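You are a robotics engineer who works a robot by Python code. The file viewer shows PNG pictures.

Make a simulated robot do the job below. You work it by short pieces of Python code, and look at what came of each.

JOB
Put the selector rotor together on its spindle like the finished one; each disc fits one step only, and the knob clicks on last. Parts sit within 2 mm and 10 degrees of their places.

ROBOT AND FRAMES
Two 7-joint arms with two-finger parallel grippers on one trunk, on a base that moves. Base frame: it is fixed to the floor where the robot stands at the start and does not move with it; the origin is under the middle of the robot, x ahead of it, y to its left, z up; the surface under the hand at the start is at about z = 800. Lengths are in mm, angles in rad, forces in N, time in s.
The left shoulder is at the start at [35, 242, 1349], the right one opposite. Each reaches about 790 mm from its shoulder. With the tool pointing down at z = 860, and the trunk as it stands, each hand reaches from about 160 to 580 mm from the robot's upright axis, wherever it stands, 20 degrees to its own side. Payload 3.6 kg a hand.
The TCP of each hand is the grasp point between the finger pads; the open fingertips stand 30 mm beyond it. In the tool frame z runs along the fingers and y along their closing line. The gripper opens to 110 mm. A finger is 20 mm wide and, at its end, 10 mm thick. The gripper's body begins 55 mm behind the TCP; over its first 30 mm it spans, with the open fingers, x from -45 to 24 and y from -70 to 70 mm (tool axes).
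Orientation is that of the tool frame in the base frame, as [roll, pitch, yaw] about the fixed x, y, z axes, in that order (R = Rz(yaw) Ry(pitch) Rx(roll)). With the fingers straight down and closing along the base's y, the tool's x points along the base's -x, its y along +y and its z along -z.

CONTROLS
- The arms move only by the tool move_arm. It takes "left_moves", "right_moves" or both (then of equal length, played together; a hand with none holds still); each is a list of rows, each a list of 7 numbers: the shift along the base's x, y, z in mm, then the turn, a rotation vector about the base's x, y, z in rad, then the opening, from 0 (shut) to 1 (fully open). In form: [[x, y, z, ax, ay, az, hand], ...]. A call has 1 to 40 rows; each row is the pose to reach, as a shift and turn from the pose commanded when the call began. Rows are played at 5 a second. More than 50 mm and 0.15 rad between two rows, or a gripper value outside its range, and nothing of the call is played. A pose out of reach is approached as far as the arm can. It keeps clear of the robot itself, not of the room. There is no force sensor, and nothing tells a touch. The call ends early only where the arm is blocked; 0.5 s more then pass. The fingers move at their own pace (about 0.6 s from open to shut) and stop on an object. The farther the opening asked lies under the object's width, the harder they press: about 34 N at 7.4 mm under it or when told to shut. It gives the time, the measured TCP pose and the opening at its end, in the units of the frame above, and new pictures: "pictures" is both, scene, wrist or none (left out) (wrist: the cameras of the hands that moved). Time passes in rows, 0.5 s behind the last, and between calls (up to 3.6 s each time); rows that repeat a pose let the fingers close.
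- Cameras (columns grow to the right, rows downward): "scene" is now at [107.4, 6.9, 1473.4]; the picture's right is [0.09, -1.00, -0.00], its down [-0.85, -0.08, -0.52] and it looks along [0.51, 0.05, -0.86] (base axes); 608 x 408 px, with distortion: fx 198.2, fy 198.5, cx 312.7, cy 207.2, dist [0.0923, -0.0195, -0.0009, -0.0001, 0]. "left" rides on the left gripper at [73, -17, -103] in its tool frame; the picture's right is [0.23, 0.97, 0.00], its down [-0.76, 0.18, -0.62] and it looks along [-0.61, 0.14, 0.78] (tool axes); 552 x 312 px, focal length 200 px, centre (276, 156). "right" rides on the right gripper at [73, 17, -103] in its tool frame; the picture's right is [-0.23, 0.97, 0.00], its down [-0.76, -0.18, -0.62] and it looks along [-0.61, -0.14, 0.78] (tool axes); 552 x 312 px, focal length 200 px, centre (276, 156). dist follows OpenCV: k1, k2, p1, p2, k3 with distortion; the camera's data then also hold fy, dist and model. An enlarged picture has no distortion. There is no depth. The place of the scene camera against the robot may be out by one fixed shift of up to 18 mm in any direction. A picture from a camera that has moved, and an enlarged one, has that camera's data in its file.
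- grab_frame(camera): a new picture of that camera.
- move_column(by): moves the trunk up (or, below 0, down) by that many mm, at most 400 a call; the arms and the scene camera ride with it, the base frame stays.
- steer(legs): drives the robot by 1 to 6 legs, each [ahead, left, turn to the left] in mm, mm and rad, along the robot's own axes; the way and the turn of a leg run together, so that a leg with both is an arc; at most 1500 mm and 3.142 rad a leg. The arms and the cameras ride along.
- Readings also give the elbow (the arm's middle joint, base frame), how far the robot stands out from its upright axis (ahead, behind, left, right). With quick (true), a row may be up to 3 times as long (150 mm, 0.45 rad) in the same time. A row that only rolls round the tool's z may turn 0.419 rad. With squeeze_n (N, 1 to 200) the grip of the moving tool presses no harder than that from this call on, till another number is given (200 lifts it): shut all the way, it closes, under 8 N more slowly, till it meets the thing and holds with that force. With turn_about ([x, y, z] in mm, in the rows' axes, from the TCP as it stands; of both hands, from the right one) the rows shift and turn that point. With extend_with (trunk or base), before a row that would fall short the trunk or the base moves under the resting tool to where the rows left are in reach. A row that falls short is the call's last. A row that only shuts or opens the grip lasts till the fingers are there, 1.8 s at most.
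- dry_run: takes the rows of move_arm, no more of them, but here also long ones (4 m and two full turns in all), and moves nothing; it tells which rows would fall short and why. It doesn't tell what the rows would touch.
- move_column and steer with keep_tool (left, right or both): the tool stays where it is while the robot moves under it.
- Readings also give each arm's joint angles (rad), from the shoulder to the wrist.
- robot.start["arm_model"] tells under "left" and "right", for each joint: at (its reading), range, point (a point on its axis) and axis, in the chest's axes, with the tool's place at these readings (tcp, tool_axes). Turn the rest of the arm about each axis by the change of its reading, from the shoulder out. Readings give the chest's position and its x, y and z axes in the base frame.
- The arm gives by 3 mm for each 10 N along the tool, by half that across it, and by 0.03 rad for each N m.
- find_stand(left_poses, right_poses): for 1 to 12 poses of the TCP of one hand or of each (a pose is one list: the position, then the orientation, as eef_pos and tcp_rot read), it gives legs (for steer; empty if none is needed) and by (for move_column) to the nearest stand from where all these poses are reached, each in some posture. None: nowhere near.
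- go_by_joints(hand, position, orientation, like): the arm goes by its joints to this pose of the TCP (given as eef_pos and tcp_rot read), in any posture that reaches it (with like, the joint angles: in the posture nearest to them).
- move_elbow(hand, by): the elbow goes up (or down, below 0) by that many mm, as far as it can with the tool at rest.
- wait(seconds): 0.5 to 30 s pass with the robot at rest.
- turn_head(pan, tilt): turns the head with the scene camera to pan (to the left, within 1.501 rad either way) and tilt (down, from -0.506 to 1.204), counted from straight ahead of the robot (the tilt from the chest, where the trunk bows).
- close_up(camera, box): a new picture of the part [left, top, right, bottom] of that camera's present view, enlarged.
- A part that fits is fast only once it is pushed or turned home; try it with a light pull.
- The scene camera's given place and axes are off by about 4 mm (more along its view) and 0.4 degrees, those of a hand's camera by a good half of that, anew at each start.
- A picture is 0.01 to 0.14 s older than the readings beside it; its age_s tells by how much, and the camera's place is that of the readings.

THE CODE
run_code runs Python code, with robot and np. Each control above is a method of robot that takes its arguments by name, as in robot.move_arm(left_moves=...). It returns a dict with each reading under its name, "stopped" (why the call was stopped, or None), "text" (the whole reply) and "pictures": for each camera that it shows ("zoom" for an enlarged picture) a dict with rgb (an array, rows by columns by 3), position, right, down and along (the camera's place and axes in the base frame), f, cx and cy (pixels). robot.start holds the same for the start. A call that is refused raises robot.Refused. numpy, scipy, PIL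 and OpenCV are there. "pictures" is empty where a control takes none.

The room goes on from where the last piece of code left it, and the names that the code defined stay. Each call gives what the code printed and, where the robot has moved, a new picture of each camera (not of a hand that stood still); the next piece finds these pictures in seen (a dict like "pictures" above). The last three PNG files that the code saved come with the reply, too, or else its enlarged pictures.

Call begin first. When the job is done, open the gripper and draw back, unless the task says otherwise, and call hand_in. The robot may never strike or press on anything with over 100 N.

Request:
begin()

```text
The code runs in /workdir/runs/start0.
clock: 0.0
left_eef_pos: [461.6, 333.4, 1111.3]
left_tcp_rot: [-3.142, 0.0, 3.141]
left_finger_gap: 110.1
left_joint angles: [0.969, -0.41, 0.815, 1.707, 0.956, 2.758, 1.016]
left_elbow: [279.3, 134.7, 1185.8]
right_eef_pos: [442.3, -122.6, 1172.3]
right_tcp_rot: [-3.14, 0.0, -3.141]
right_finger_gap: 109.9
right_joint angles: [1.813, 0.541, -1.785, 1.775, -1.948, 1.717, -2.463]
right_elbow: [309.1, -381.7, 1398.3]
trunk travel left (down, up): [-463.0, 300.0]
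robot x, y, heading: [-1.8, 0.1, 0.002]
stands out: [520.0, 272.0, 404.0, 445.0]
chest position: [14.8, 1.1, 1349.2]
chest axes: [[0.9991, 0.0, -0.0417], [0.0, 1.0, 0.0], [0.0417, 0.0, 0.9991]]
head pan, tilt: [0.089, 1.028]
at 0 s; pictures: scene, right, left
```

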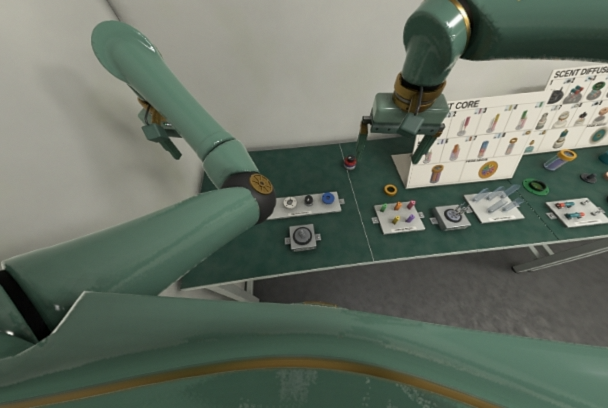

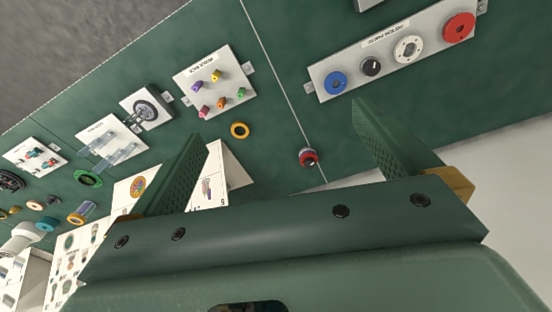

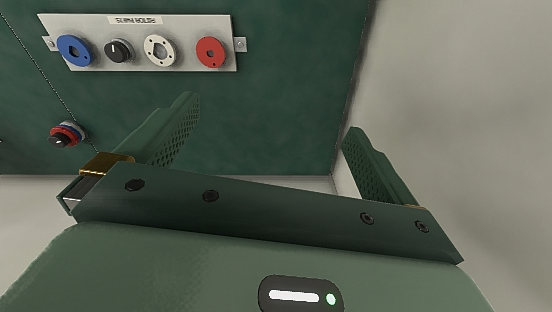

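```python
print(robot.start.keys())
for k,v in robot.start['pictures'].items():
    print(k,{a:(b if a!='rgb' else b.shape) for a,b in v.items()})
print(robot.start['arm_model'])
from PIL import Image
r=robot.close_up(camera='scene',box=[250,140,380,260]); 
print(r['text'])
Image.fromarray(r['pictures']['zoom']['rgb']).save('a.png')
r=robot.close_up(camera='left',box=[30,0,260,90]); Image.fromarray(r['pictures']['zoom']['rgb']).save('b.png')
r=robot.close_up(camera='left',box=[30,105,110,165]); Image.fromarray(r['pictures']['zoom']['rgb']).save('c.png')
print({a:(b if a!='rgb' else b.shape) for a,b in r['pictures']['zoom'].items()})
```

```text
dict_keys(['stopped', 'text', 'clock', 'left_eef_pos', 'left_tcp_rot', 'left_finger_gap', 'left_joint angles', 'left_elbow', 'right_eef_pos', 'right_tcp_rot', 'right_finger_gap', 'right_joint angles', 'right_elbow', 'trunk travel left (down, up)', 'robot x, y, heading', 'stands out', 'chest position', 'chest axes', 'head pan, tilt', 'pictures', 'arm_model'])
scene {'position': array([ 107.4,    6.9, 1473.4]), 'right': array([ 8.90e-02, -9.96e-01, -1.00e-04]), 'down': array([-0.8527, -0.0762, -0.5167]), 'along': array([ 0.5147,  0.046 , -0.8561]), 'f': 198.2, 'cx': 312.7, 'cy': 207.2, 'fy': 198.5, 'dist': array([ 0.0923, -0.0195, -0.0009, -0.0001,  0.    ]), 'model': 'radial', 'age_s': 0.05, 'rgb': (408, 608, 3)}
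right {'position': array([ 368.5, -104. , 1275.3]), 'right': array([2.262e-01, 9.741e-01, 1.000e-04]), 'down': array([ 0.7619, -0.177 ,  0.6231]), 'along': array([ 0.6069, -0.1408, -0.7822]), 'f': 200.5, 'cx': 276.0, 'cy': 156.0, 'age_s': 0.024, 'rgb': (312, 552, 3)}
left {'position': array([ 388.2,  317. , 1213.7]), 'right': array([-2.281e-01,  9.737e-01,  1.000e-04]), 'down': array([0.7623, 0.1784, 0.6221]), 'along': array([ 0.6056,  0.1419, -0.783 ]), 'f': 200.5, 'cx': 276.0, 'cy': 156.0, 'age_s': 0.028, 'rgb': (312, 552, 3)}
{'left': {'at': [0.96831, -0.40998, 0.81594, 1.70676, 0.95661, 2.75692, 1.01578], 'range': [[-1.15192, 2.96706], [-0.40143, 2.56563], [-2.56563, 2.56563], [0.03491, 2.51327], [-2.86234, 2.86234], [-2.86234, 2.86234], [-3.00197, 3.00197]], 'point': [[19.3, 173.7, 0.2], [19.3, 241.7, 0.2], [90.1, 204.4, -48.4], [273.5, 136.9, -150.2], [345.6, 194.0, -120.5], [447.3, 334.2, -29.1], [449.6, 334.2, -84.0]], 'axis': [[0.0, -1.0, 0.0], [0.5664, 0.0, 0.8242], [-0.7559, 0.3985, 0.5194], [0.1874, -0.6284, 0.7549], [-0.519, -0.7159, -0.467], [-0.7563, -0.4563, 0.4689], [-0.0418, -0.0001, 0.9991]], 'slides': [False, False, False, False, False, False, False], 'tcp': [455.2, 334.2, -218.9], 'tool_axes': [[-0.9991, 0.0, -0.0418], [0.0, 1.0, 0.0001], [0.0418, 0.0001, -0.9991]]}, 'right': {'at': [1.8134, 0.5414, -1.78547, 1.77587, -1.94796, 1.71758, -2.46196], 'range': [[-1.15192, 2.96706], [-0.40143, 2.56563], [-2.56563, 2.56563], [0.03491, 2.51327], [-2.86234, 2.86234], [-2.86234, 2.86234], [-3.00197, 3.00197]], 'point': [[19.3, -173.7, 0.2], [19.3, -241.7, 0.2], [97.2, -289.9, 19.6], [294.6, -378.0, 62.1], [354.7, -302.6, 55.9], [425.0, -121.5, 31.3], [427.3, -121.5, -23.7]], 'axis': [[0.0, -1.0, 0.0], [0.2407, 0.0, -0.9706], [0.8318, -0.5153, 0.2063], [-0.1286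, 0.1826, 0.9747], [0.3593, 0.9247, -0.1258], [-0.5234, 0.6732, -0.5223], [0.0413, -0.0001, -0.9991]], 'slides': [False, False, False, False, False, False, False], 'tcp': [432.9, -121.5, -158.6], 'tool_axes': [[-0.9991, -0.0005, -0.0413], [-0.0005, 1.0, -0.0001], [0.0413, -0.0001, -0.9991]]}}
3.45 times; it has an f, cx and cy of its own
{'position': array([ 388.2,  317. , 1213.7]), 'right': array([-2.281e-01,  9.737e-01,  1.000e-04]), 'down': array([0.7623, 0.1784, 0.6221]), 'along': array([ 0.6056,  0.1419, -0.783 ]), 'f': 1042.3, 'cx': 1347.2, 'cy': 265.2, 'age_s': 0.028, 'rgb': (312, 552, 3)}
at 0 s; pictures: a.png, b.png, c.png
```

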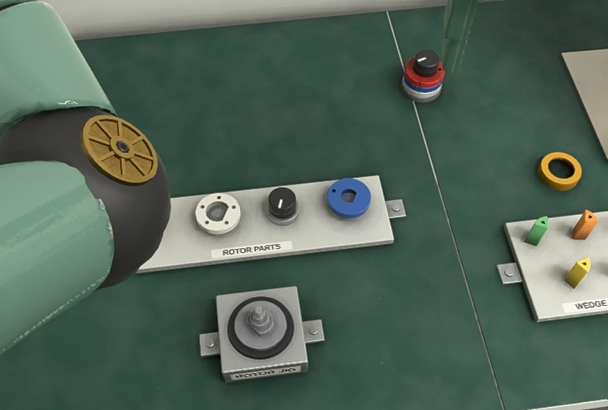

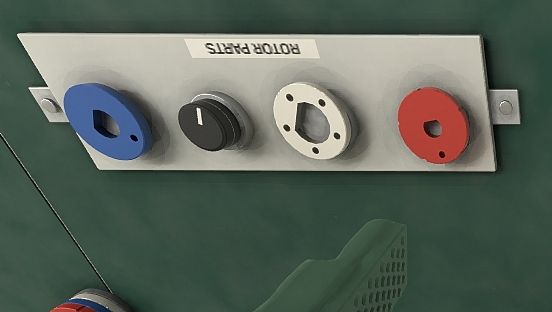

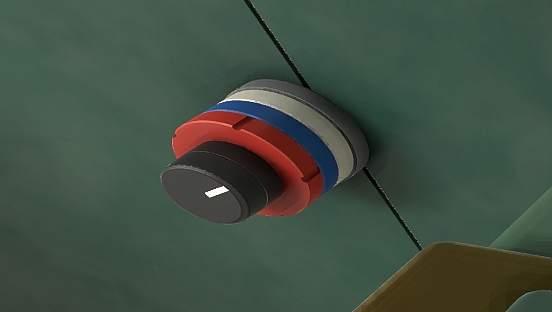

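```python
import cv2, json
from scipy.spatial.transform import Rotation as Rot
from PIL import Image
np.set_printoptions(precision=3,suppress=True,linewidth=160)
def ray(p,u,v):
    if 'dist' in p and p.get('dist') is not None and np.any(p['dist']):
        K=np.array([[p['f'],0,p['cx']],[0,p['fy'],p['cy']],[0,0,1.]])
        x,y=cv2.undistortPoints(np.array([[[u,v]]],float),K,np.array(p['dist']))[0,0]
    else:
        x=(u-p['cx'])/p['f']; y=(v-p['cy'])/p['f']
    return np.array(p['right'])*x+np.array(p['down'])*y+np.array(p['along'])
def bp(p,u,v,z):
    d=ray(p,u,v); o=np.array(p['position']); return o+d*(z-o[2])/d[2]
def proj(p,X):
    X=np.asarray(X,float)-np.array(p['position'])
    a=X@np.array(p['along'])
    return np.stack([p['cx']+p['f']*(X@np.array(p['right']))/a, p['cy']+p['f']*(X@np.array(p['down']))/a],-1)
def tri(obs):
    A=np.zeros((3,3));b=np.zeros(3)
    for p,u,v in obs:
        d=ray(p,u,v); d/=np.linalg.norm(d); M=np.eye(3)-np.outer(d,d); A+=M; b+=M@np.array(p['position'])
    X=np.linalg.solve(A,b)
    res=[np.linalg.norm(np.cross(X-np.array(p['position']),ray(p,u,v)/np.linalg.norm(ray(p,u,v)))) for p,u,v in obs]
    return X,np.array(res)
P=robot.start['pictures']
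print('blue',tri([(P['left'],75,50),(P['right'],336,82),(P['scene'],328,197)]))
print('knob',tri([(P['left'],116,50),(P['right'],371,66),(P['scene'],309,198)]))
print('white',tri([(P['left'],160,50),(P['right'],409,49),(P['scene'],290,202)]))
print('red',tri([(P['left'],211,52),(P['right'],459,27)]))
print('sample',tri([(P['left'],60,140),(P['right'],309,160),(P['scene'],350,158)]))
print('spindle',bp(P['scene'],303,235,850))
r=robot.close_up(camera='scene',box=[280,218,330,254]); Image.fromarray(r['pictures']['zoom']['rgb']).save('a.png')
```

```text
blue (array([542.739, -10.25 , 826.903]), array([4.837, 1.914, 5.714]))
knob (array([525.164,  62.326, 832.569]), array([5.747, 1.592, 7.223]))
white (array([508.25 , 134.735, 827.38 ]), array([4.354, 2.145, 4.696]))
red (array([489.619, 223.417, 825.657]), array([1.648, 1.648]))
sample (array([742.716, -95.892, 842.321]), array([1.607, 2.705, 4.254]))
spindle [370.049  63.309 850.   ]
at 0 s; pictures: a.png
```

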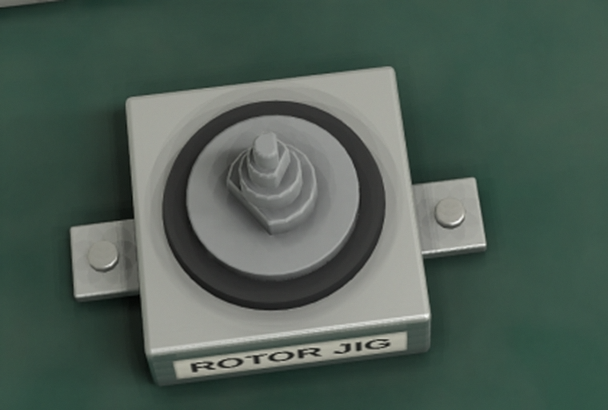

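```python
ST={}
def upd(r):
    for k in r:
        if k not in('pictures','text'): ST[k]=r[k]
    return r
upd(robot.start)
def Rm(rpy): return Rot.from_euler('xyz',rpy).as_matrix()
def pose(h): return np.array(ST[h+'_eef_pos'],float),Rm(ST[h+'_tcp_rot'])
R0=np.diag([-1.,1,-1])
def Rz(a): return Rot.from_rotvec([0,0,a]).as_matrix()
def Ry(a): return Rot.from_rotvec([0,a,0]).as_matrix()
def Rx(a): return Rot.from_rotvec([a,0,0]).as_matrix()
GR={'left':1.0,'right':1.0}
def rows_to(h,p,R,g=None,step=35,astep=0.12,hold=0):
    p0,Rc=pose(h)
    d=np.array(p,float)-p0; rv=Rot.from_matrix(R@Rc.T).as_rotvec()
    n=int(max(1,np.ceil(np.linalg.norm(d)/step),np.ceil(np.linalg.norm(rv)/astep)))
    g=GR[h] if g is None else g
    rows=[list(d*(i/n))+list(rv*(i/n))+[g] for i in range(1,n+1)]
    rows+= [rows[-1]]*hold
    return [[float(x) for x in r] for r in rows]
def show(h):
    p,R=pose(h)
    print(h,'pos',p,'rot vs R0',np.degrees(Rot.from_matrix(R@R0.T).as_rotvec()),'gap',ST[h+'_finger_gap'],'J',ST[h+'_joint angles'],'elb',ST[h+'_elbow'],'stopped',ST.get('stopped'))
def goto(h,p,R,g=None,step=35,astep=0.12,hold=1,**kw):
    rows=rows_to(h,p,R,g,step,astep,hold)
    if g is not None: GR[h]=g
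    r=upd(robot.move_arm(**{h+'_moves':rows},pictures='none',**kw))
    if r['stopped']: print('STOP',r['text'])
    show(h); return r
def dry(h,p,R):
    r=robot.dry_run(**{h+'_moves':rows_to(h,p,R)}); print(r['text'])
def zoom(cam,X,half,name=None):
    p=robot.grab_frame(camera=cam)['pictures'][cam]
    u,v=proj(p,X)
    H,W=p['rgb'].shape[:2]
    hw=half*W/H
    box=[u-hw,v-half,u+hw,v+half]
    box=[max(0,box[0]),max(0,box[1]),min(W,box[2]),min(H,box[3])]
    z=robot.close_up(camera=cam,box=[int(round(b)) for b in box])['pictures']['zoom']
    if name: Image.fromarray(z['rgb']).save(name)
    return z
dry('left',[390,85,960],R0)
```

```text
left hand would fall short: row 1, 2, 3, 4, 5, 6, 7, 8, 9 (row 1: joint 2, 6 at its end (1 is at the shoulder); short by 17.0 mm and 0.0 rad; another posture of the arm reaches the last pose; with extend_with the robot looks for a place from which the rows are in reach)
at 0 s; pictures: scene
```

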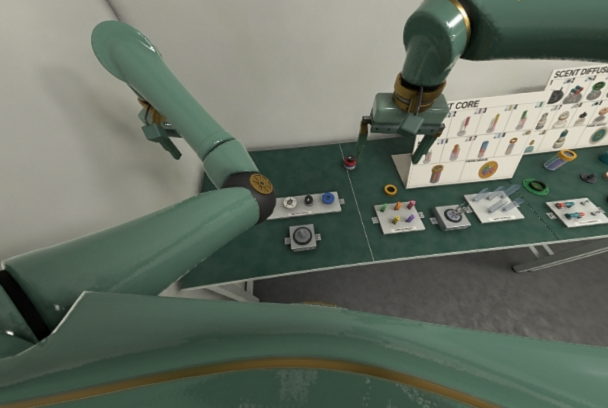

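```python
from scipy.optimize import least_squares
AM=robot.start['arm_model']
def chest():
    return np.array(ST['chest position'],float),np.array(ST['chest axes'],float).T
def fk(h,q,pts=False):
    m=AM[h]; R=np.eye(3); t=np.zeros(3); Ps=[]
    for i in range(7):
        a=np.array(m['axis'][i]); a=a/np.linalg.norm(a); p=np.array(m['point'][i])
        Ps.append(R@p+t)
        Ri=Rot.from_rotvec(a*(q[i]-m['at'][i])).as_matrix()
        t=R@(p-Ri@p)+t; R=R@Ri
    c,C=chest()
    pos=C@(R@np.array(m['tcp'])+t)+c; Rt=C@R@np.array(m['tool_axes']).T
    if pts: return pos,Rt,np.array([C@p+c for p in Ps])
    return pos,Rt
for h in('left','right'): print(fk(h,ST[h+'_joint angles'],True))
def ik(h,p,R,q0,w=0.0):
    rg=np.array(AM[h]['range'])
    def f(q):
        pp,RR=fk(h,q)
        return np.r_[pp-p,300*Rot.from_matrix(RR@R.T).as_rotvec(),w*(q-q0)]
    s=least_squares(f,np.clip(q0,rg[:,0]+.051,rg[:,1]-.051),bounds=(rg[:,0]+.05,rg[:,1]-.05))
    return s.x,np.linalg.norm(s.fun[:6])
rng=np.random.default_rng(0)
rg=np.array(AM['left']['range'])
for i in range(25):
    q,e=ik('left',np.array([420,200,1050.]),R0,rng.uniform(rg[:,0],rg[:,1]),0.05)
    if e<1: print(q,fk('left',q,True)[2][3], np.min(np.minimum(q-rg[:,0],rg[:,1]-q)))
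```

```text
(array([ 460.75 ,  335.18 , 1112.069]), array([[-1.   , -0.001,  0.001],
       [-0.001,  1.   ,  0.   ],
       [-0.001,  0.   , -1.   ]]), array([[  34.091,  174.8  , 1348.595],
       [  34.091,  242.8  , 1348.595],
       [ 102.836,  205.498, 1297.134],
       [ 281.906,  137.977, 1187.923],
       [ 355.167,  195.031, 1214.72 ],
       [ 460.531,  335.13 , 1302.028],
       [ 460.609,  335.145, 1247.081]]))
(array([ 440.948, -120.188, 1172.705]), array([[-1.   , -0.001,  0.   ],
       [-0.001,  1.   ,  0.001],
       [-0.   ,  0.001, -1.   ]]), array([[  34.091, -172.6  , 1348.595],
       [  34.091, -240.6  , 1348.595],
       [ 112.755, -288.768, 1364.702],
       [ 311.797, -376.785, 1398.873],
       [ 371.613, -301.404, 1390.201],
       [ 440.892, -120.319, 1362.763],
       [ 440.92 , -120.281, 1307.717]]))
[ 0.639  0.47  -0.602  1.872  2.675  2.812  2.658] [ 214.812  369.414 1126.055] 0.050000000000000266
[ 1.43   0.778 -1.689  1.872 -2.266  1.647 -2.516] [ 272.101  441.12  1301.324] 0.486264613469368
[ 1.897  0.608 -2.318  1.871 -1.798  1.117 -2.295] [ 297.11   403.602 1404.952] 0.24737102862752236
[ 2.022  0.487 -2.516  1.871 -1.598  0.911 -2.265] [ 303.69   373.798 1440.07 ] 0.05000000000025073
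[ 1.326  0.782 -1.556  1.872  1.86  -1.749  1.643] [ 266.423  441.932 1280.9  ] 0.6411328503603604
[ 0.639  0.47  -0.602  1.872  2.034 -2.812  2.017] [ 214.803  369.412 1126.047] 0.050000000000000266
[ 0.917  0.693 -1.02   1.872  1.871 -2.21   1.766] [ 240.558  422.934 1196.482] 0.6410612745094431
at 0 s; pictures: none, as the robot has not moved
```

```python
r=upd(robot.turn_head(pan=1.1,tilt=0.9)); S1=r['pictures']['scene']; Image.fromarray(S1['rgb']).save('a.png')
r=upd(robot.turn_head(pan=-1.0,tilt=0.9)); S2=r['pictures']['scene']; Image.fromarray(S2['rgb']).save('b.png')
r=upd(robot.turn_head(pan=0.089,tilt=1.028))
print(r['text'])
```

```text
clock: 5.8
left_eef_pos: [461.6, 333.4, 1111.3]
left_tcp_rot: [-3.142, 0.0, 3.141]
left_finger_gap: 110.1
left_joint angles: [0.969, -0.41, 0.815, 1.707, 0.956, 2.758, 1.016]
left_elbow: [279.3, 134.7, 1185.8]
right_eef_pos: [442.3, -122.6, 1172.3]
right_tcp_rot: [-3.14, 0.0, -3.141]
right_finger_gap: 109.9
right_joint angles: [1.813, 0.541, -1.785, 1.775, -1.948, 1.717, -2.463]
right_elbow: [309.1, -381.7, 1398.3]
trunk travel left (down, up): [-463.0, 300.0]
robot x, y, heading: [-1.8, 0.1, 0.002]
stands out: [520.0, 272.0, 404.0, 445.0]
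chest position: [14.8, 1.1, 1349.2]
chest axes: [[0.9991, 0.0, -0.0417], [0.0, 1.0, 0.0], [0.0417, 0.0, 0.9991]]
head pan, tilt: [0.089, 1.028]
at 6 s; pictures: scene, a.png, b.png
```

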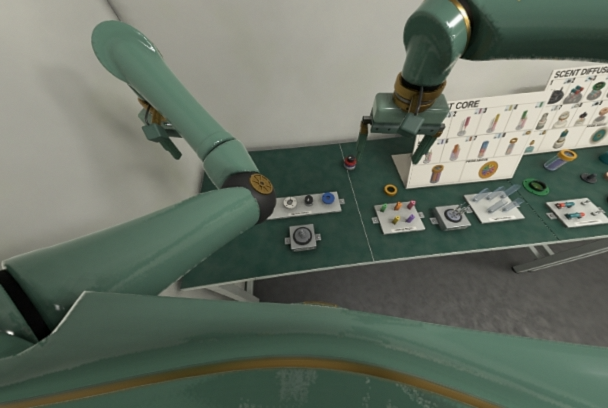

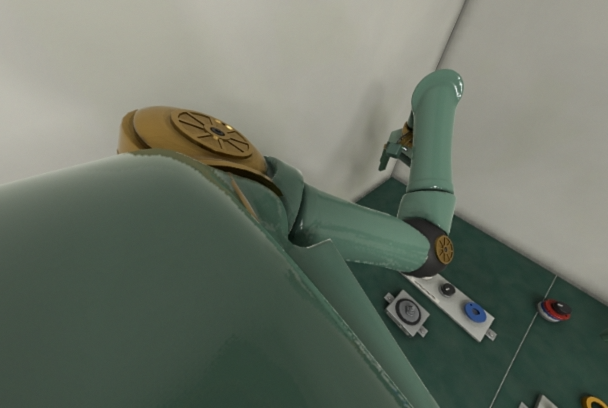

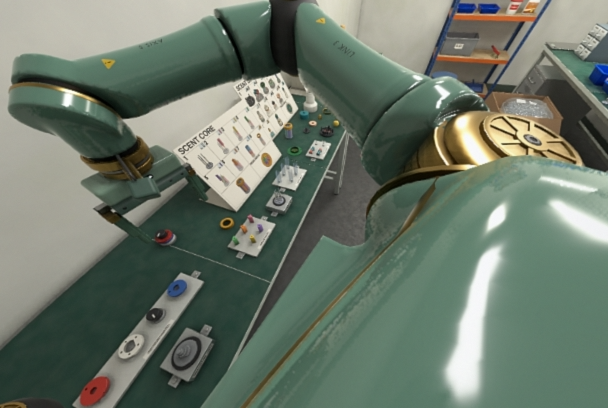

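```python
print(bp(S1,391,177,800),bp(S1,352,203,800), tri([(S1,466,0),(P['scene'],105,0)]))
r=upd(robot.steer(legs=[[0,-150,0]])); print(r['text'])
```

```text
[745.341 554.471 800.   ] [483.221 502.742 800.   ] (array([ 338.122,  238.716, 1422.907]), array([33.925, 33.925]))
clock: 7.4
left_eef_pos: [461.3, 189.0, 1110.4]
left_tcp_rot: [-3.14, -0.001, 3.141]
left_finger_gap: 110.1
left_joint angles: [0.967, -0.408, 0.815, 1.705, 0.956, 2.756, 1.016]
left_elbow: [283.9, -10.3, 1186.5]
right_eef_pos: [441.4, -266.0, 1174.2]
right_tcp_rot: [-3.139, -0.002, -3.139]
right_finger_gap: 109.9
right_joint angles: [1.813, 0.541, -1.785, 1.777, -1.948, 1.717, -2.463]
right_elbow: [313.8, -524.1, 1401.2]
trunk travel left (down, up): [-463.0, 300.0]
robot x, y, heading: [-0.8, -145.5, 0.003]
stands out: [520.0, 272.0, 406.0, 443.0]
chest position: [15.1, -143.7, 1349.0]
chest axes: [[0.9991, 0.0002, -0.0417], [-0.0002, 1.0, -0.0016], [0.0417, 0.0016, 0.9991]]
head pan, tilt: [0.091, 1.028]
at 7 s; pictures: scene, right, left
```

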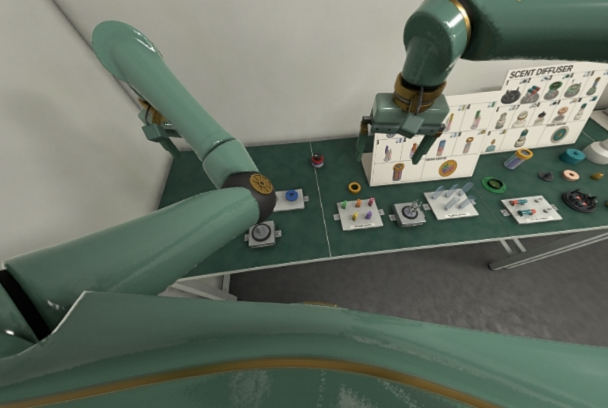

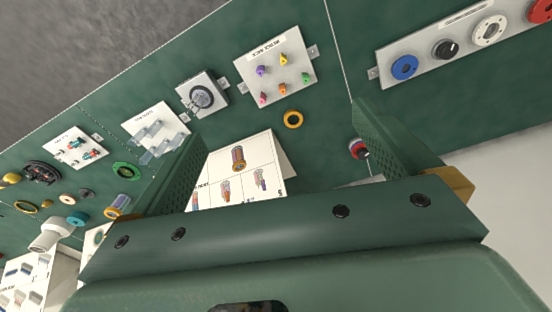

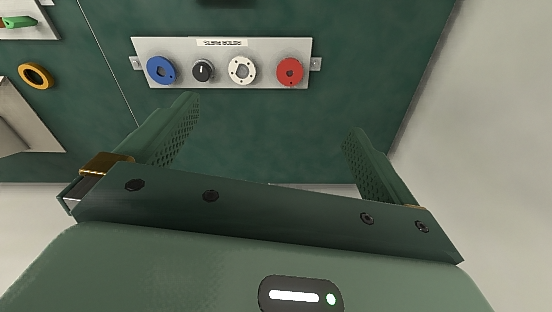

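```python
qa=np.array(ST['left_joint angles'])
tgt=np.array([410,80,1090.])
for nm,q0 in (('A',[1.43,0.778,-1.689,1.872,-2.266,1.647,-2.516]),('B',[1.326,0.782,-1.556,1.872,1.86,-1.749,1.643]),('C',[0.917,0.693,-1.02,1.872,1.871,-2.21,1.766])):
    q,e=ik('left',tgt,R0,np.array(q0),0.5); print(nm,q,e)
    for s in np.linspace(0,1,9):
        p,R,Ps=fk('left',qa+(q-qa)*s,True); print('  ',p.round(),Ps[3].round(),Ps[5].round())
z=zoom('left',[515,100,825],45,'a.png')
```

```text
A [ 1.516  0.88  -1.674  1.964 -2.224  1.721 -2.573] 0.0002040074096945882
   [ 460.  191. 1110.] [ 282.   -6. 1187.] [ 461.  191. 1300.]
   [ 420.  282. 1253.] [ 305.   35. 1203.] [ 456.  176. 1406.]
   [ 343.  283. 1407.] [ 320.   77. 1222.] [ 437.  135. 1480.]
   [ 263.  191. 1507.] [ 329.  118. 1242.] [ 418.   82. 1515.]
   [ 218.   56. 1513.] [ 329.  159. 1262.] [ 407.   33. 1511.]
   [ 230.  -53. 1430.] [ 323.  200. 1281.] [ 406.    2. 1474.]
   [ 288.  -84. 1301.] [ 308.  242. 1298.] [ 413.   -0. 1417.]
   [ 358.  -31. 1178.] [ 285.  282. 1312.] [ 418.   27. 1349.]
   [ 410.   80. 1090.] [ 254.  320. 1324.] [ 410.   80. 1280.]
B [ 1.411  0.882 -1.543  1.964  1.973 -1.817  1.656] 0.00025857817890882507
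   [ 460.  191. 1110.] [ 282.   -6. 1187.] [ 461.  191. 1300.]
   [ 469.  305. 1255.] [ 303.   36. 1199.] [ 456.  180. 1398.]
   [ 467.  332. 1454.] [ 317.   78. 1214.] [ 440.  145. 1467.]
   [ 455.  235. 1629.] [ 324.  120. 1230.] [ 424.   97. 1501.]
   [ 448.   51. 1687.] [ 324.  161. 1247.] [ 414.   52. 1500.]
   [ 458. -115. 1593.] [ 317.  203. 1264.] [ 413.   21. 1468.]
   [ 471. -167. 1399.] [ 303.  244. 1279.] [ 417.   14. 1414.]
   [ 459.  -84. 1206.] [ 281.  283. 1293.] [ 419.   35. 1348.]
   [ 410.   80. 1090.] [ 251.  320. 1304.] [ 410.   80. 1280.]
C [ 1.002  0.801 -1.024  1.964  2.025 -2.254  1.818] 0.00039285913406627193
   [ 460.  191. 1110.] [ 282.   -6. 1187.] [ 461.  191. 1300.]
   [ 454.  317. 1219.] [ 294.   34. 1185.] [ 456.  194. 1364.]
   [ 463.  366. 1392.] [ 301.   75. 1185.] [ 447.  178. 1413.]
   [ 480.  295. 1557.] [ 303.  116. 1187.] [ 439.  150. 1440.]
   [ 498.  130. 1623.] [ 300.  156. 1191.] [ 434.  118. 1445.]
   [ 508.  -35. 1549.] [ 291.  195. 1197.] [ 431.   89. 1428.]
   [ 495. -107. 1375.] [ 278.  233. 1205.] [ 428.   70. 1391.]
   [ 457.  -54. 1196.] [ 259.  270. 1214.] [ 423.   66. 1339.]
   [ 410.   80. 1090.] [ 236.  305. 1226.] [ 410.   80. 1280.]
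at 7 s; pictures: a.png
```

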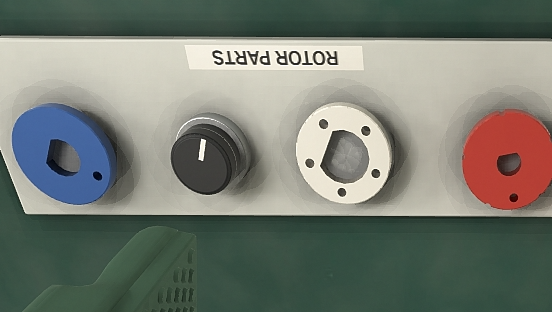

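```python
def rpy(R): return [float(x) for x in Rot.from_matrix(R).as_euler('xyz')]
try:
    r=upd(robot.go_by_joints(hand='left',position=[410,80,1090],orientation=rpy(R0),like=[1.411,0.882,-1.543,1.964,1.973,-1.817,1.656])); print(r['text'])
except robot.Refused as e: print('refused',e)
```

```text
clock: 14.1
left_eef_pos: [410.0, 79.2, 1088.9]
left_tcp_rot: [-3.14, 0.0, 3.139]
left_finger_gap: 110.1
left_joint angles: [1.421, 0.89, -1.557, 1.969, 1.97, -1.801, 1.646]
left_elbow: [251.3, 319.6, 1305.8]
right_eef_pos: [441.3, -267.2, 1172.7]
right_tcp_rot: [-3.14, -0.002, -3.141]
right_finger_gap: 109.9
right_joint angles: [1.815, 0.541, -1.785, 1.777, -1.946, 1.719, -2.463]
right_elbow: [313.8, -524.1, 1401.2]
trunk travel left (down, up): [-463.0, 300.0]
robot x, y, heading: [-0.8, -145.3, 0.003]
stands out: [500.0, 272.0, 530.0, 445.0]
chest position: [15.1, -145.9, 1349.1]
chest axes: [[0.9991, 0.0, -0.0418], [0.0, 1.0, -0.0001], [0.0418, 0.0001, 0.9991]]
head pan, tilt: [0.089, 1.028]
at 14 s; pictures: scene, left
```

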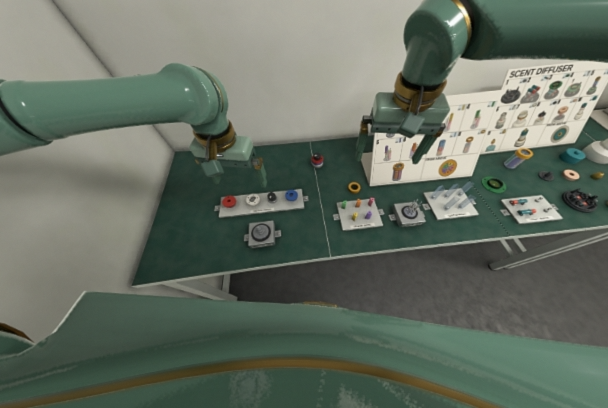

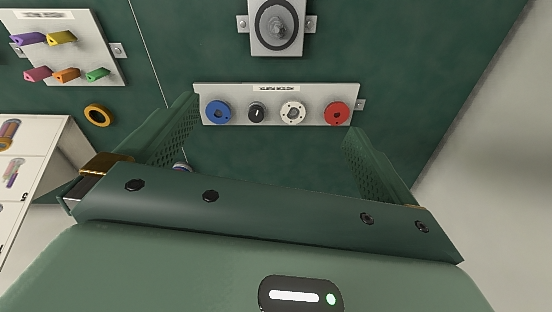

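```python
V=[]
V.append(zoom('left',[370,63,850],30,'a.png'))
r=upd(robot.move_column(by=-120)); print(r['text'])
goto('left',[400,75,960],R0)
V.append(zoom('left',[370,63,850],30,'b.png'))
```

```text
clock: 16.1
left_eef_pos: [408.6, 79.7, 969.7]
left_tcp_rot: [-3.14, 0.002, 3.139]
left_finger_gap: 110.1
left_joint angles: [1.531, 0.932, -1.621, 2.07, 1.951, -1.759, 1.691]
left_elbow: [265.8, 328.6, 1195.2]
right_eef_pos: [440.3, -266.7, 1053.9]
right_tcp_rot: [-3.14, 0.0, -3.141]
right_finger_gap: 109.9
right_joint angles: [1.95, 0.562, -1.852, 1.885, -1.888, 1.644, -2.361]
right_elbow: [331.8, -529.4, 1295.9]
trunk travel left (down, up): [-343.0, 420.0]
robot x, y, heading: [-0.9, -145.3, 0.003]
stands out: [500.0, 272.0, 538.0, 451.0]
chest position: [39.5, -145.7, 1230.1]
chest axes: [[0.9939, 0.0, -0.1104], [0.0, 1.0, 0.0], [0.1104, 0.0, 0.9939]]
head pan, tilt: [0.089, 1.028]
left pos [402.7  74.9 960.3] rot vs R0 [-0.091  0.    -0.149] gap 110.1 J [1.508, 0.927, -1.632, 2.093, 1.915, -1.742, 1.716] elb [269.0, 327.6, 1190.6] stopped None
at 17 s; pictures: scene, right, left, a.png, b.png
```

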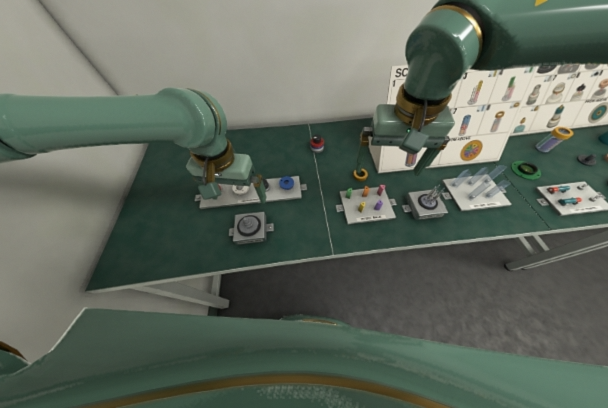

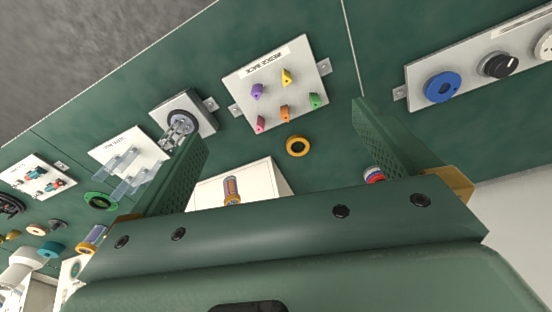

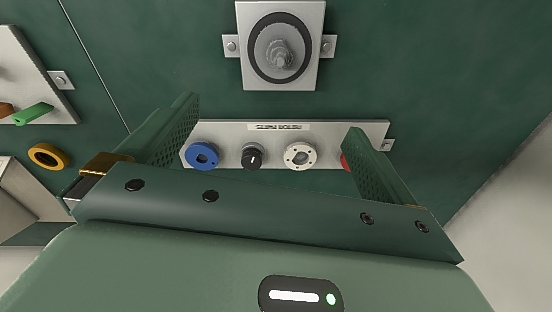

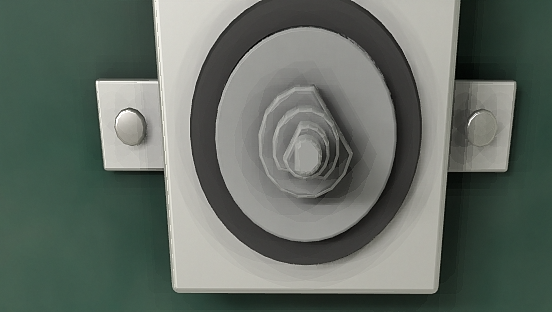

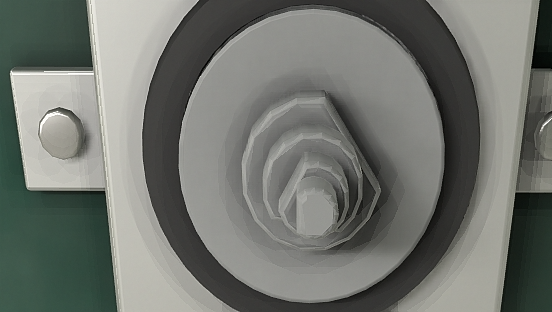

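```python
CMD={'left':[np.array([401.4,75.3,960.3]),Rz(0.0)@R0],'right':[np.array([441.,-267,1053]),R0.copy()]}
LOG=[]
def rows_to(h,p,R,g=None,step=35,astep=0.12,hold=0):
    p0,Rc=CMD[h]
    d=np.array(p,float)-p0; rv=Rot.from_matrix(R@Rc.T).as_rotvec()
    n=int(max(1,np.ceil(np.linalg.norm(d)/step),np.ceil(np.linalg.norm(rv)/astep)))
    g=GR[h] if g is None else g
    rows=[list(d*(i/n))+list(rv*(i/n))+[g] for i in range(1,n+1)]
    rows+= [rows[-1]]*hold
    return [[float(x) for x in r] for r in rows]
def show(h):
    p,R=pose(h)
    print(h,'pos',p,'err',(p-CMD[h][0]).round(1),'rot err',np.degrees(Rot.from_matrix(R@CMD[h][1].T).as_rotvec()).round(2),'gap',ST[h+'_finger_gap'],'J',ST[h+'_joint angles'],'elb',ST[h+'_elbow'],'chest',ST['chest position'],'stopped',ST.get('stopped'))
def goto(h,p,R,g=None,step=35,astep=0.12,hold=2,quiet=False,**kw):
    rows=rows_to(h,p,R,g,step,astep,hold)
    r=upd(robot.move_arm(**{h+'_moves':rows},pictures='none',**kw))
    if g is not None: GR[h]=g
    CMD[h]=[np.array(p,float),R.copy()]
    if r['stopped']: print('STOP',r['text'])
    LOG.append((h,CMD[h][0].copy(),CMD[h][1].copy(),)+pose(h))
    if not quiet: show(h)
    return r
def Y(deg): return Rz(np.radians(deg))@R0
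SP=np.array([370,63,850.])
def look(h,X,yaw,back,z,pitch=0):
    # TCP placed 'back' mm behind X along the viewing direction
    R=Rz(np.radians(yaw))@Ry(np.radians(pitch))@R0
    p=np.array([X[0],X[1],z])+Rz(np.radians(yaw))@np.array([-back,0,0])
    return p,R
for yaw,back,z,nm in ((-60,30,935,'a.png'),(-120,30,935,'b.png'),(-175,30,935,'c.png')):
    p,R=look('left',SP,yaw,back,z)
    t=robot.dry_run(left_moves=rows_to('left',p,R))['text']; print(t)
    if 'short' in t: break
    goto('left',p,R)
    V.append(zoom('left',SP,32,nm))
```

```text
every row is in reach
left pos [355.6  89.8 934.9] err [ 0.6  0.8 -0.1] rot err [ 0.1  -0.05  0.03] gap 110.1 J [1.356, 1.031, -1.585, 2.246, 1.791, -1.745, 0.726] elb [234.2, 347.3, 1169.1] chest [40.0, -145.8, 1230.3] stopped None
every row is in reach
left pos [384.1  89.1 934.1] err [-0.9  0.1 -0.9] rot err [ 0.16 -0.07  0.1 ] gap 110.1 J [1.311, 0.983, -1.499, 2.135, 1.827, -1.789, -0.374] elb [244.5, 338.8, 1160.0] chest [40.0, -145.8, 1230.3] stopped None
every row is in reach
left pos [401.9  65.1 933.3] err [ 2.  -0.5 -1.7] rot err [-0.2  -0.08  0.04] gap 110.1 J [1.265, 0.888, -1.429, 2.066, 1.843, -1.85, -1.304] elb [262.1, 318.9, 1144.6] chest [40.0, -145.8, 1230.3] stopped None
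at 24 s; pictures: scene, left, a.png, b.png, c.png
```

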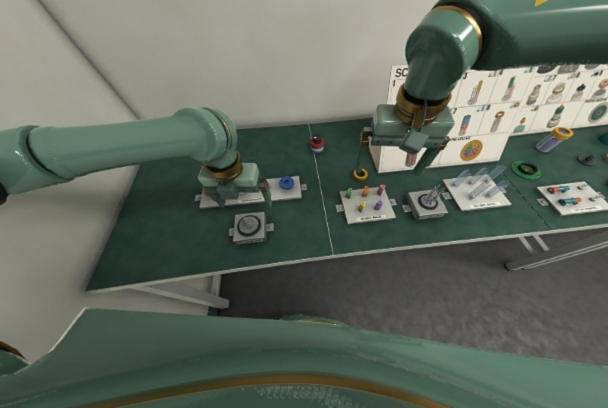

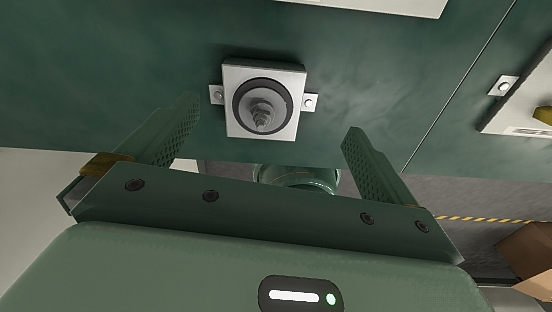

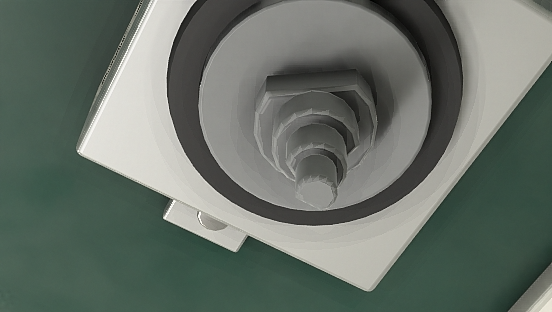

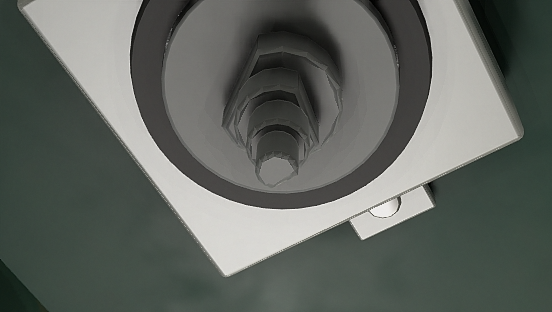

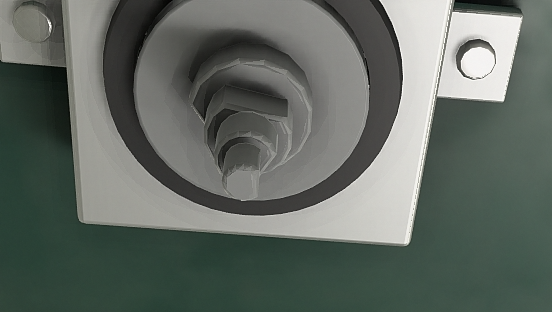

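```python
tips=[(307,158),(316,213),(317,193),(277,170),(241,184)]
print(tri([(V[i],)+tips[i] for i in range(5)]))
for i in range(5): print(V[i]['position'],V[i]['f'],V[i]['age_s'])
# jig corners
for i,pts in ((0,[(172,290),(439,290)]),(2,[(77,152),(369,290)]),(3,[(224,276),(523,136)]),(4,[(78,222),(409,245)])):
    print(i,[bp(V[i],u,v,830).round(1) for u,v in pts])
def big(p,box,name,s=3,gain=True):
    im=p['rgb'][box[1]:box[3],box[0]:box[2]].astype(np.float32)
    if gain:
        lo,hi=np.percentile(im,0.5),np.percentile(im,99.5); im=np.clip((im-lo)/(hi-lo),0,1)*255
    im=cv2.resize(im.astype(np.uint8),None,fx=s,fy=s,interpolation=cv2.INTER_CUBIC)
    if name: Image.fromarray(im).save(name)
    return im
big(V[1],(200,60,440,280),'a.png',4);big(V[2],(200,30,440,230),'b.png',4);big(V[4],(140,20,380,220),'c.png',4)
```

```text
(array([373.29 ,  71.393, 870.725]), array([0.815, 0.464, 0.517, 0.519, 0.532]))
[ 337.3   63.2 1192.3] 1043.9 0.031
[ 329.4   57.  1061.3] 1042.3 0.03
[ 303.2  143.5 1037.9] 977.2 0.029
[ 405.7  159.1 1036.8] 977.2 0.028
[ 471.3   88.2 1035.1] 977.2 0.044
0 [array([421.8,  39.6, 830. ]), array([402.6, 122.1, 830. ])]
2 [array([341.3,  23.2, 830. ]), array([421.5,  42. , 830. ])]
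3 [array([343.2,  23.7, 830. ]), array([423.7,  41.7, 830. ])]
4 [array([325.9, 102.2, 830. ]), array([345. ,  21.2, 830. ])]
at 24 s; pictures: a.png, b.png, c.png
```

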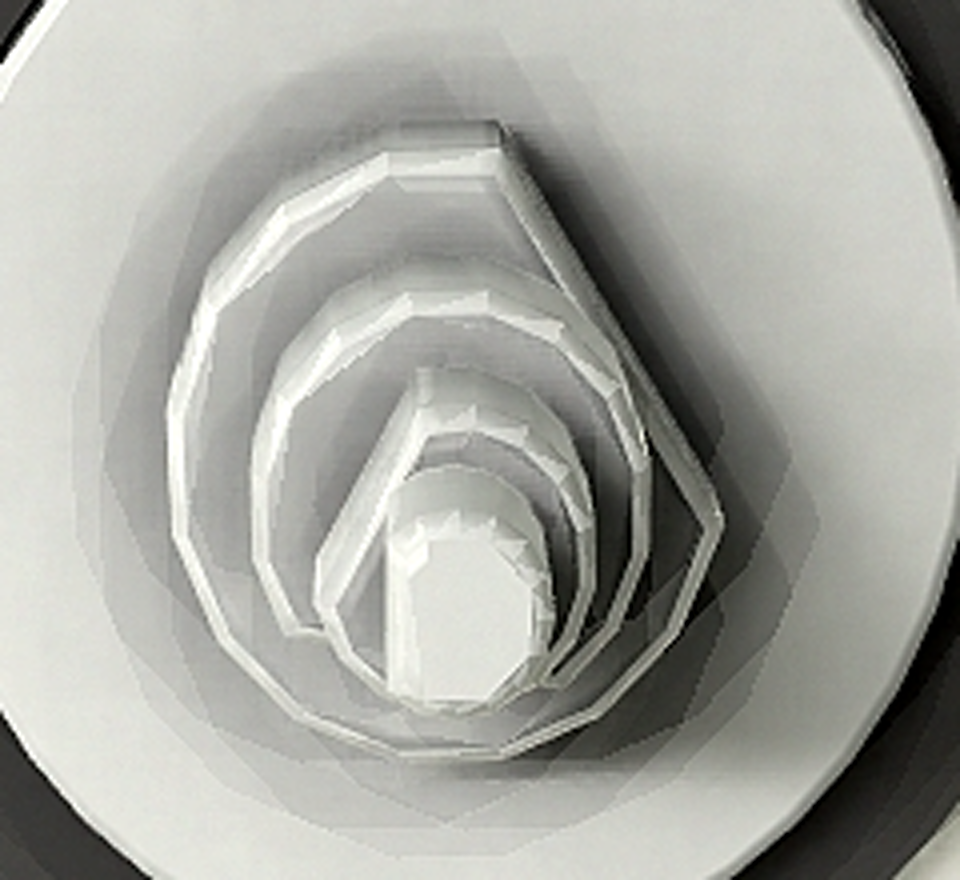

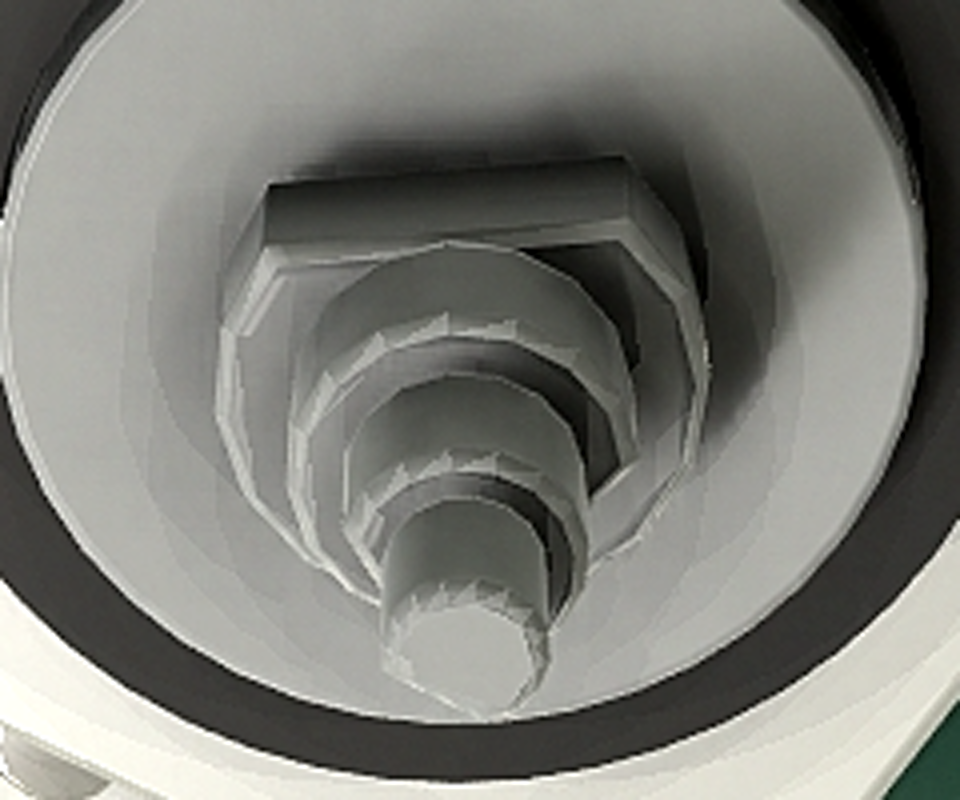

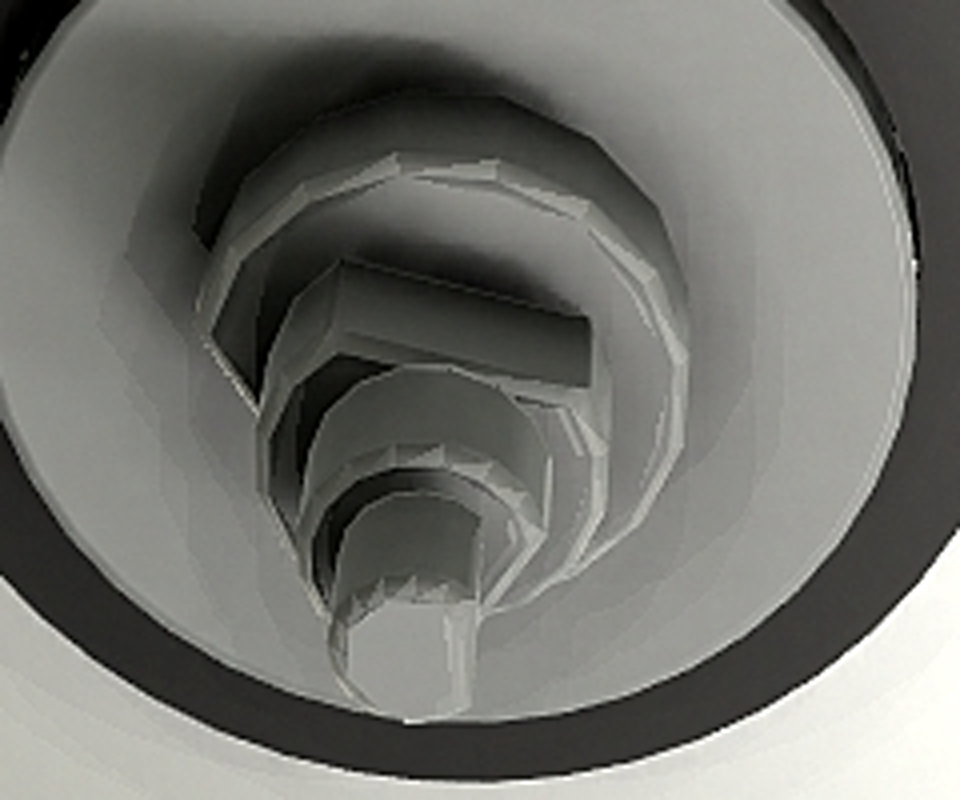

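```python
SP=np.array([373.3,71.4,852.])
p,R=look('left',SP,-235,25,930); goto('left',p,R); V.append(zoom('left',SP,30)); big(V[-1],(130,30,420,280),'a.png',3)
for yaw in (-120,0):
    p,R=look('left',SP,yaw,25,935); goto('left',p,R); V.append(zoom('left',SP,30))
big(V[-1],(130,30,420,280),'b.png',3)
p,R=look('left',SP,58,25,930); goto('left',p,R); V.append(zoom('left',SP,30)); big(V[-1],(130,30,420,280),'c.png',3)
```

```text
left pos [388.9  50.8 930. ] err [ 1.3 -0.1  0. ] rot err [-0.18  0.06  0.05] gap 110.1 J [1.196, 0.85, -1.374, 2.101, 1.831, -1.918, -2.264] elb [262.7, 308.8, 1126.9] chest [40.1, -145.9, 1230.3] stopped None
left pos [385.7  92.9 934.5] err [-0.1 -0.2 -0.5] rot err [0.1  0.05 0.05] gap 110.1 J [1.306, 0.993, -1.492, 2.133, 1.826, -1.787, -0.391] elb [241.6, 344.2, 1157.7] chest [40.1, -145.9, 1230.3] stopped None
left pos [349.3  70.1 935.5] err [ 1.  -1.3  0.5] rot err [0.43 0.12 0.15] gap 110.1 J [1.415, 0.974, -1.658, 2.265, 1.787, -1.731, 1.854] elb [251.1, 336.5, 1173.6] chest [40.0, -145.8, 1230.3] stopped None
left pos [361.3  50.4 928.3] err [ 1.2  0.2 -1.7] rot err [0.11 0.17 0.02] gap 110.1 J [1.464, 0.883, -1.721, 2.201, 1.778, -1.681, 2.878] elb [275.5, 321.5, 1175.3] chest [40.0, -145.8, 1230.3] stopped None
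at 37 s; pictures: scene, left, a.png, b.png, c.png
```

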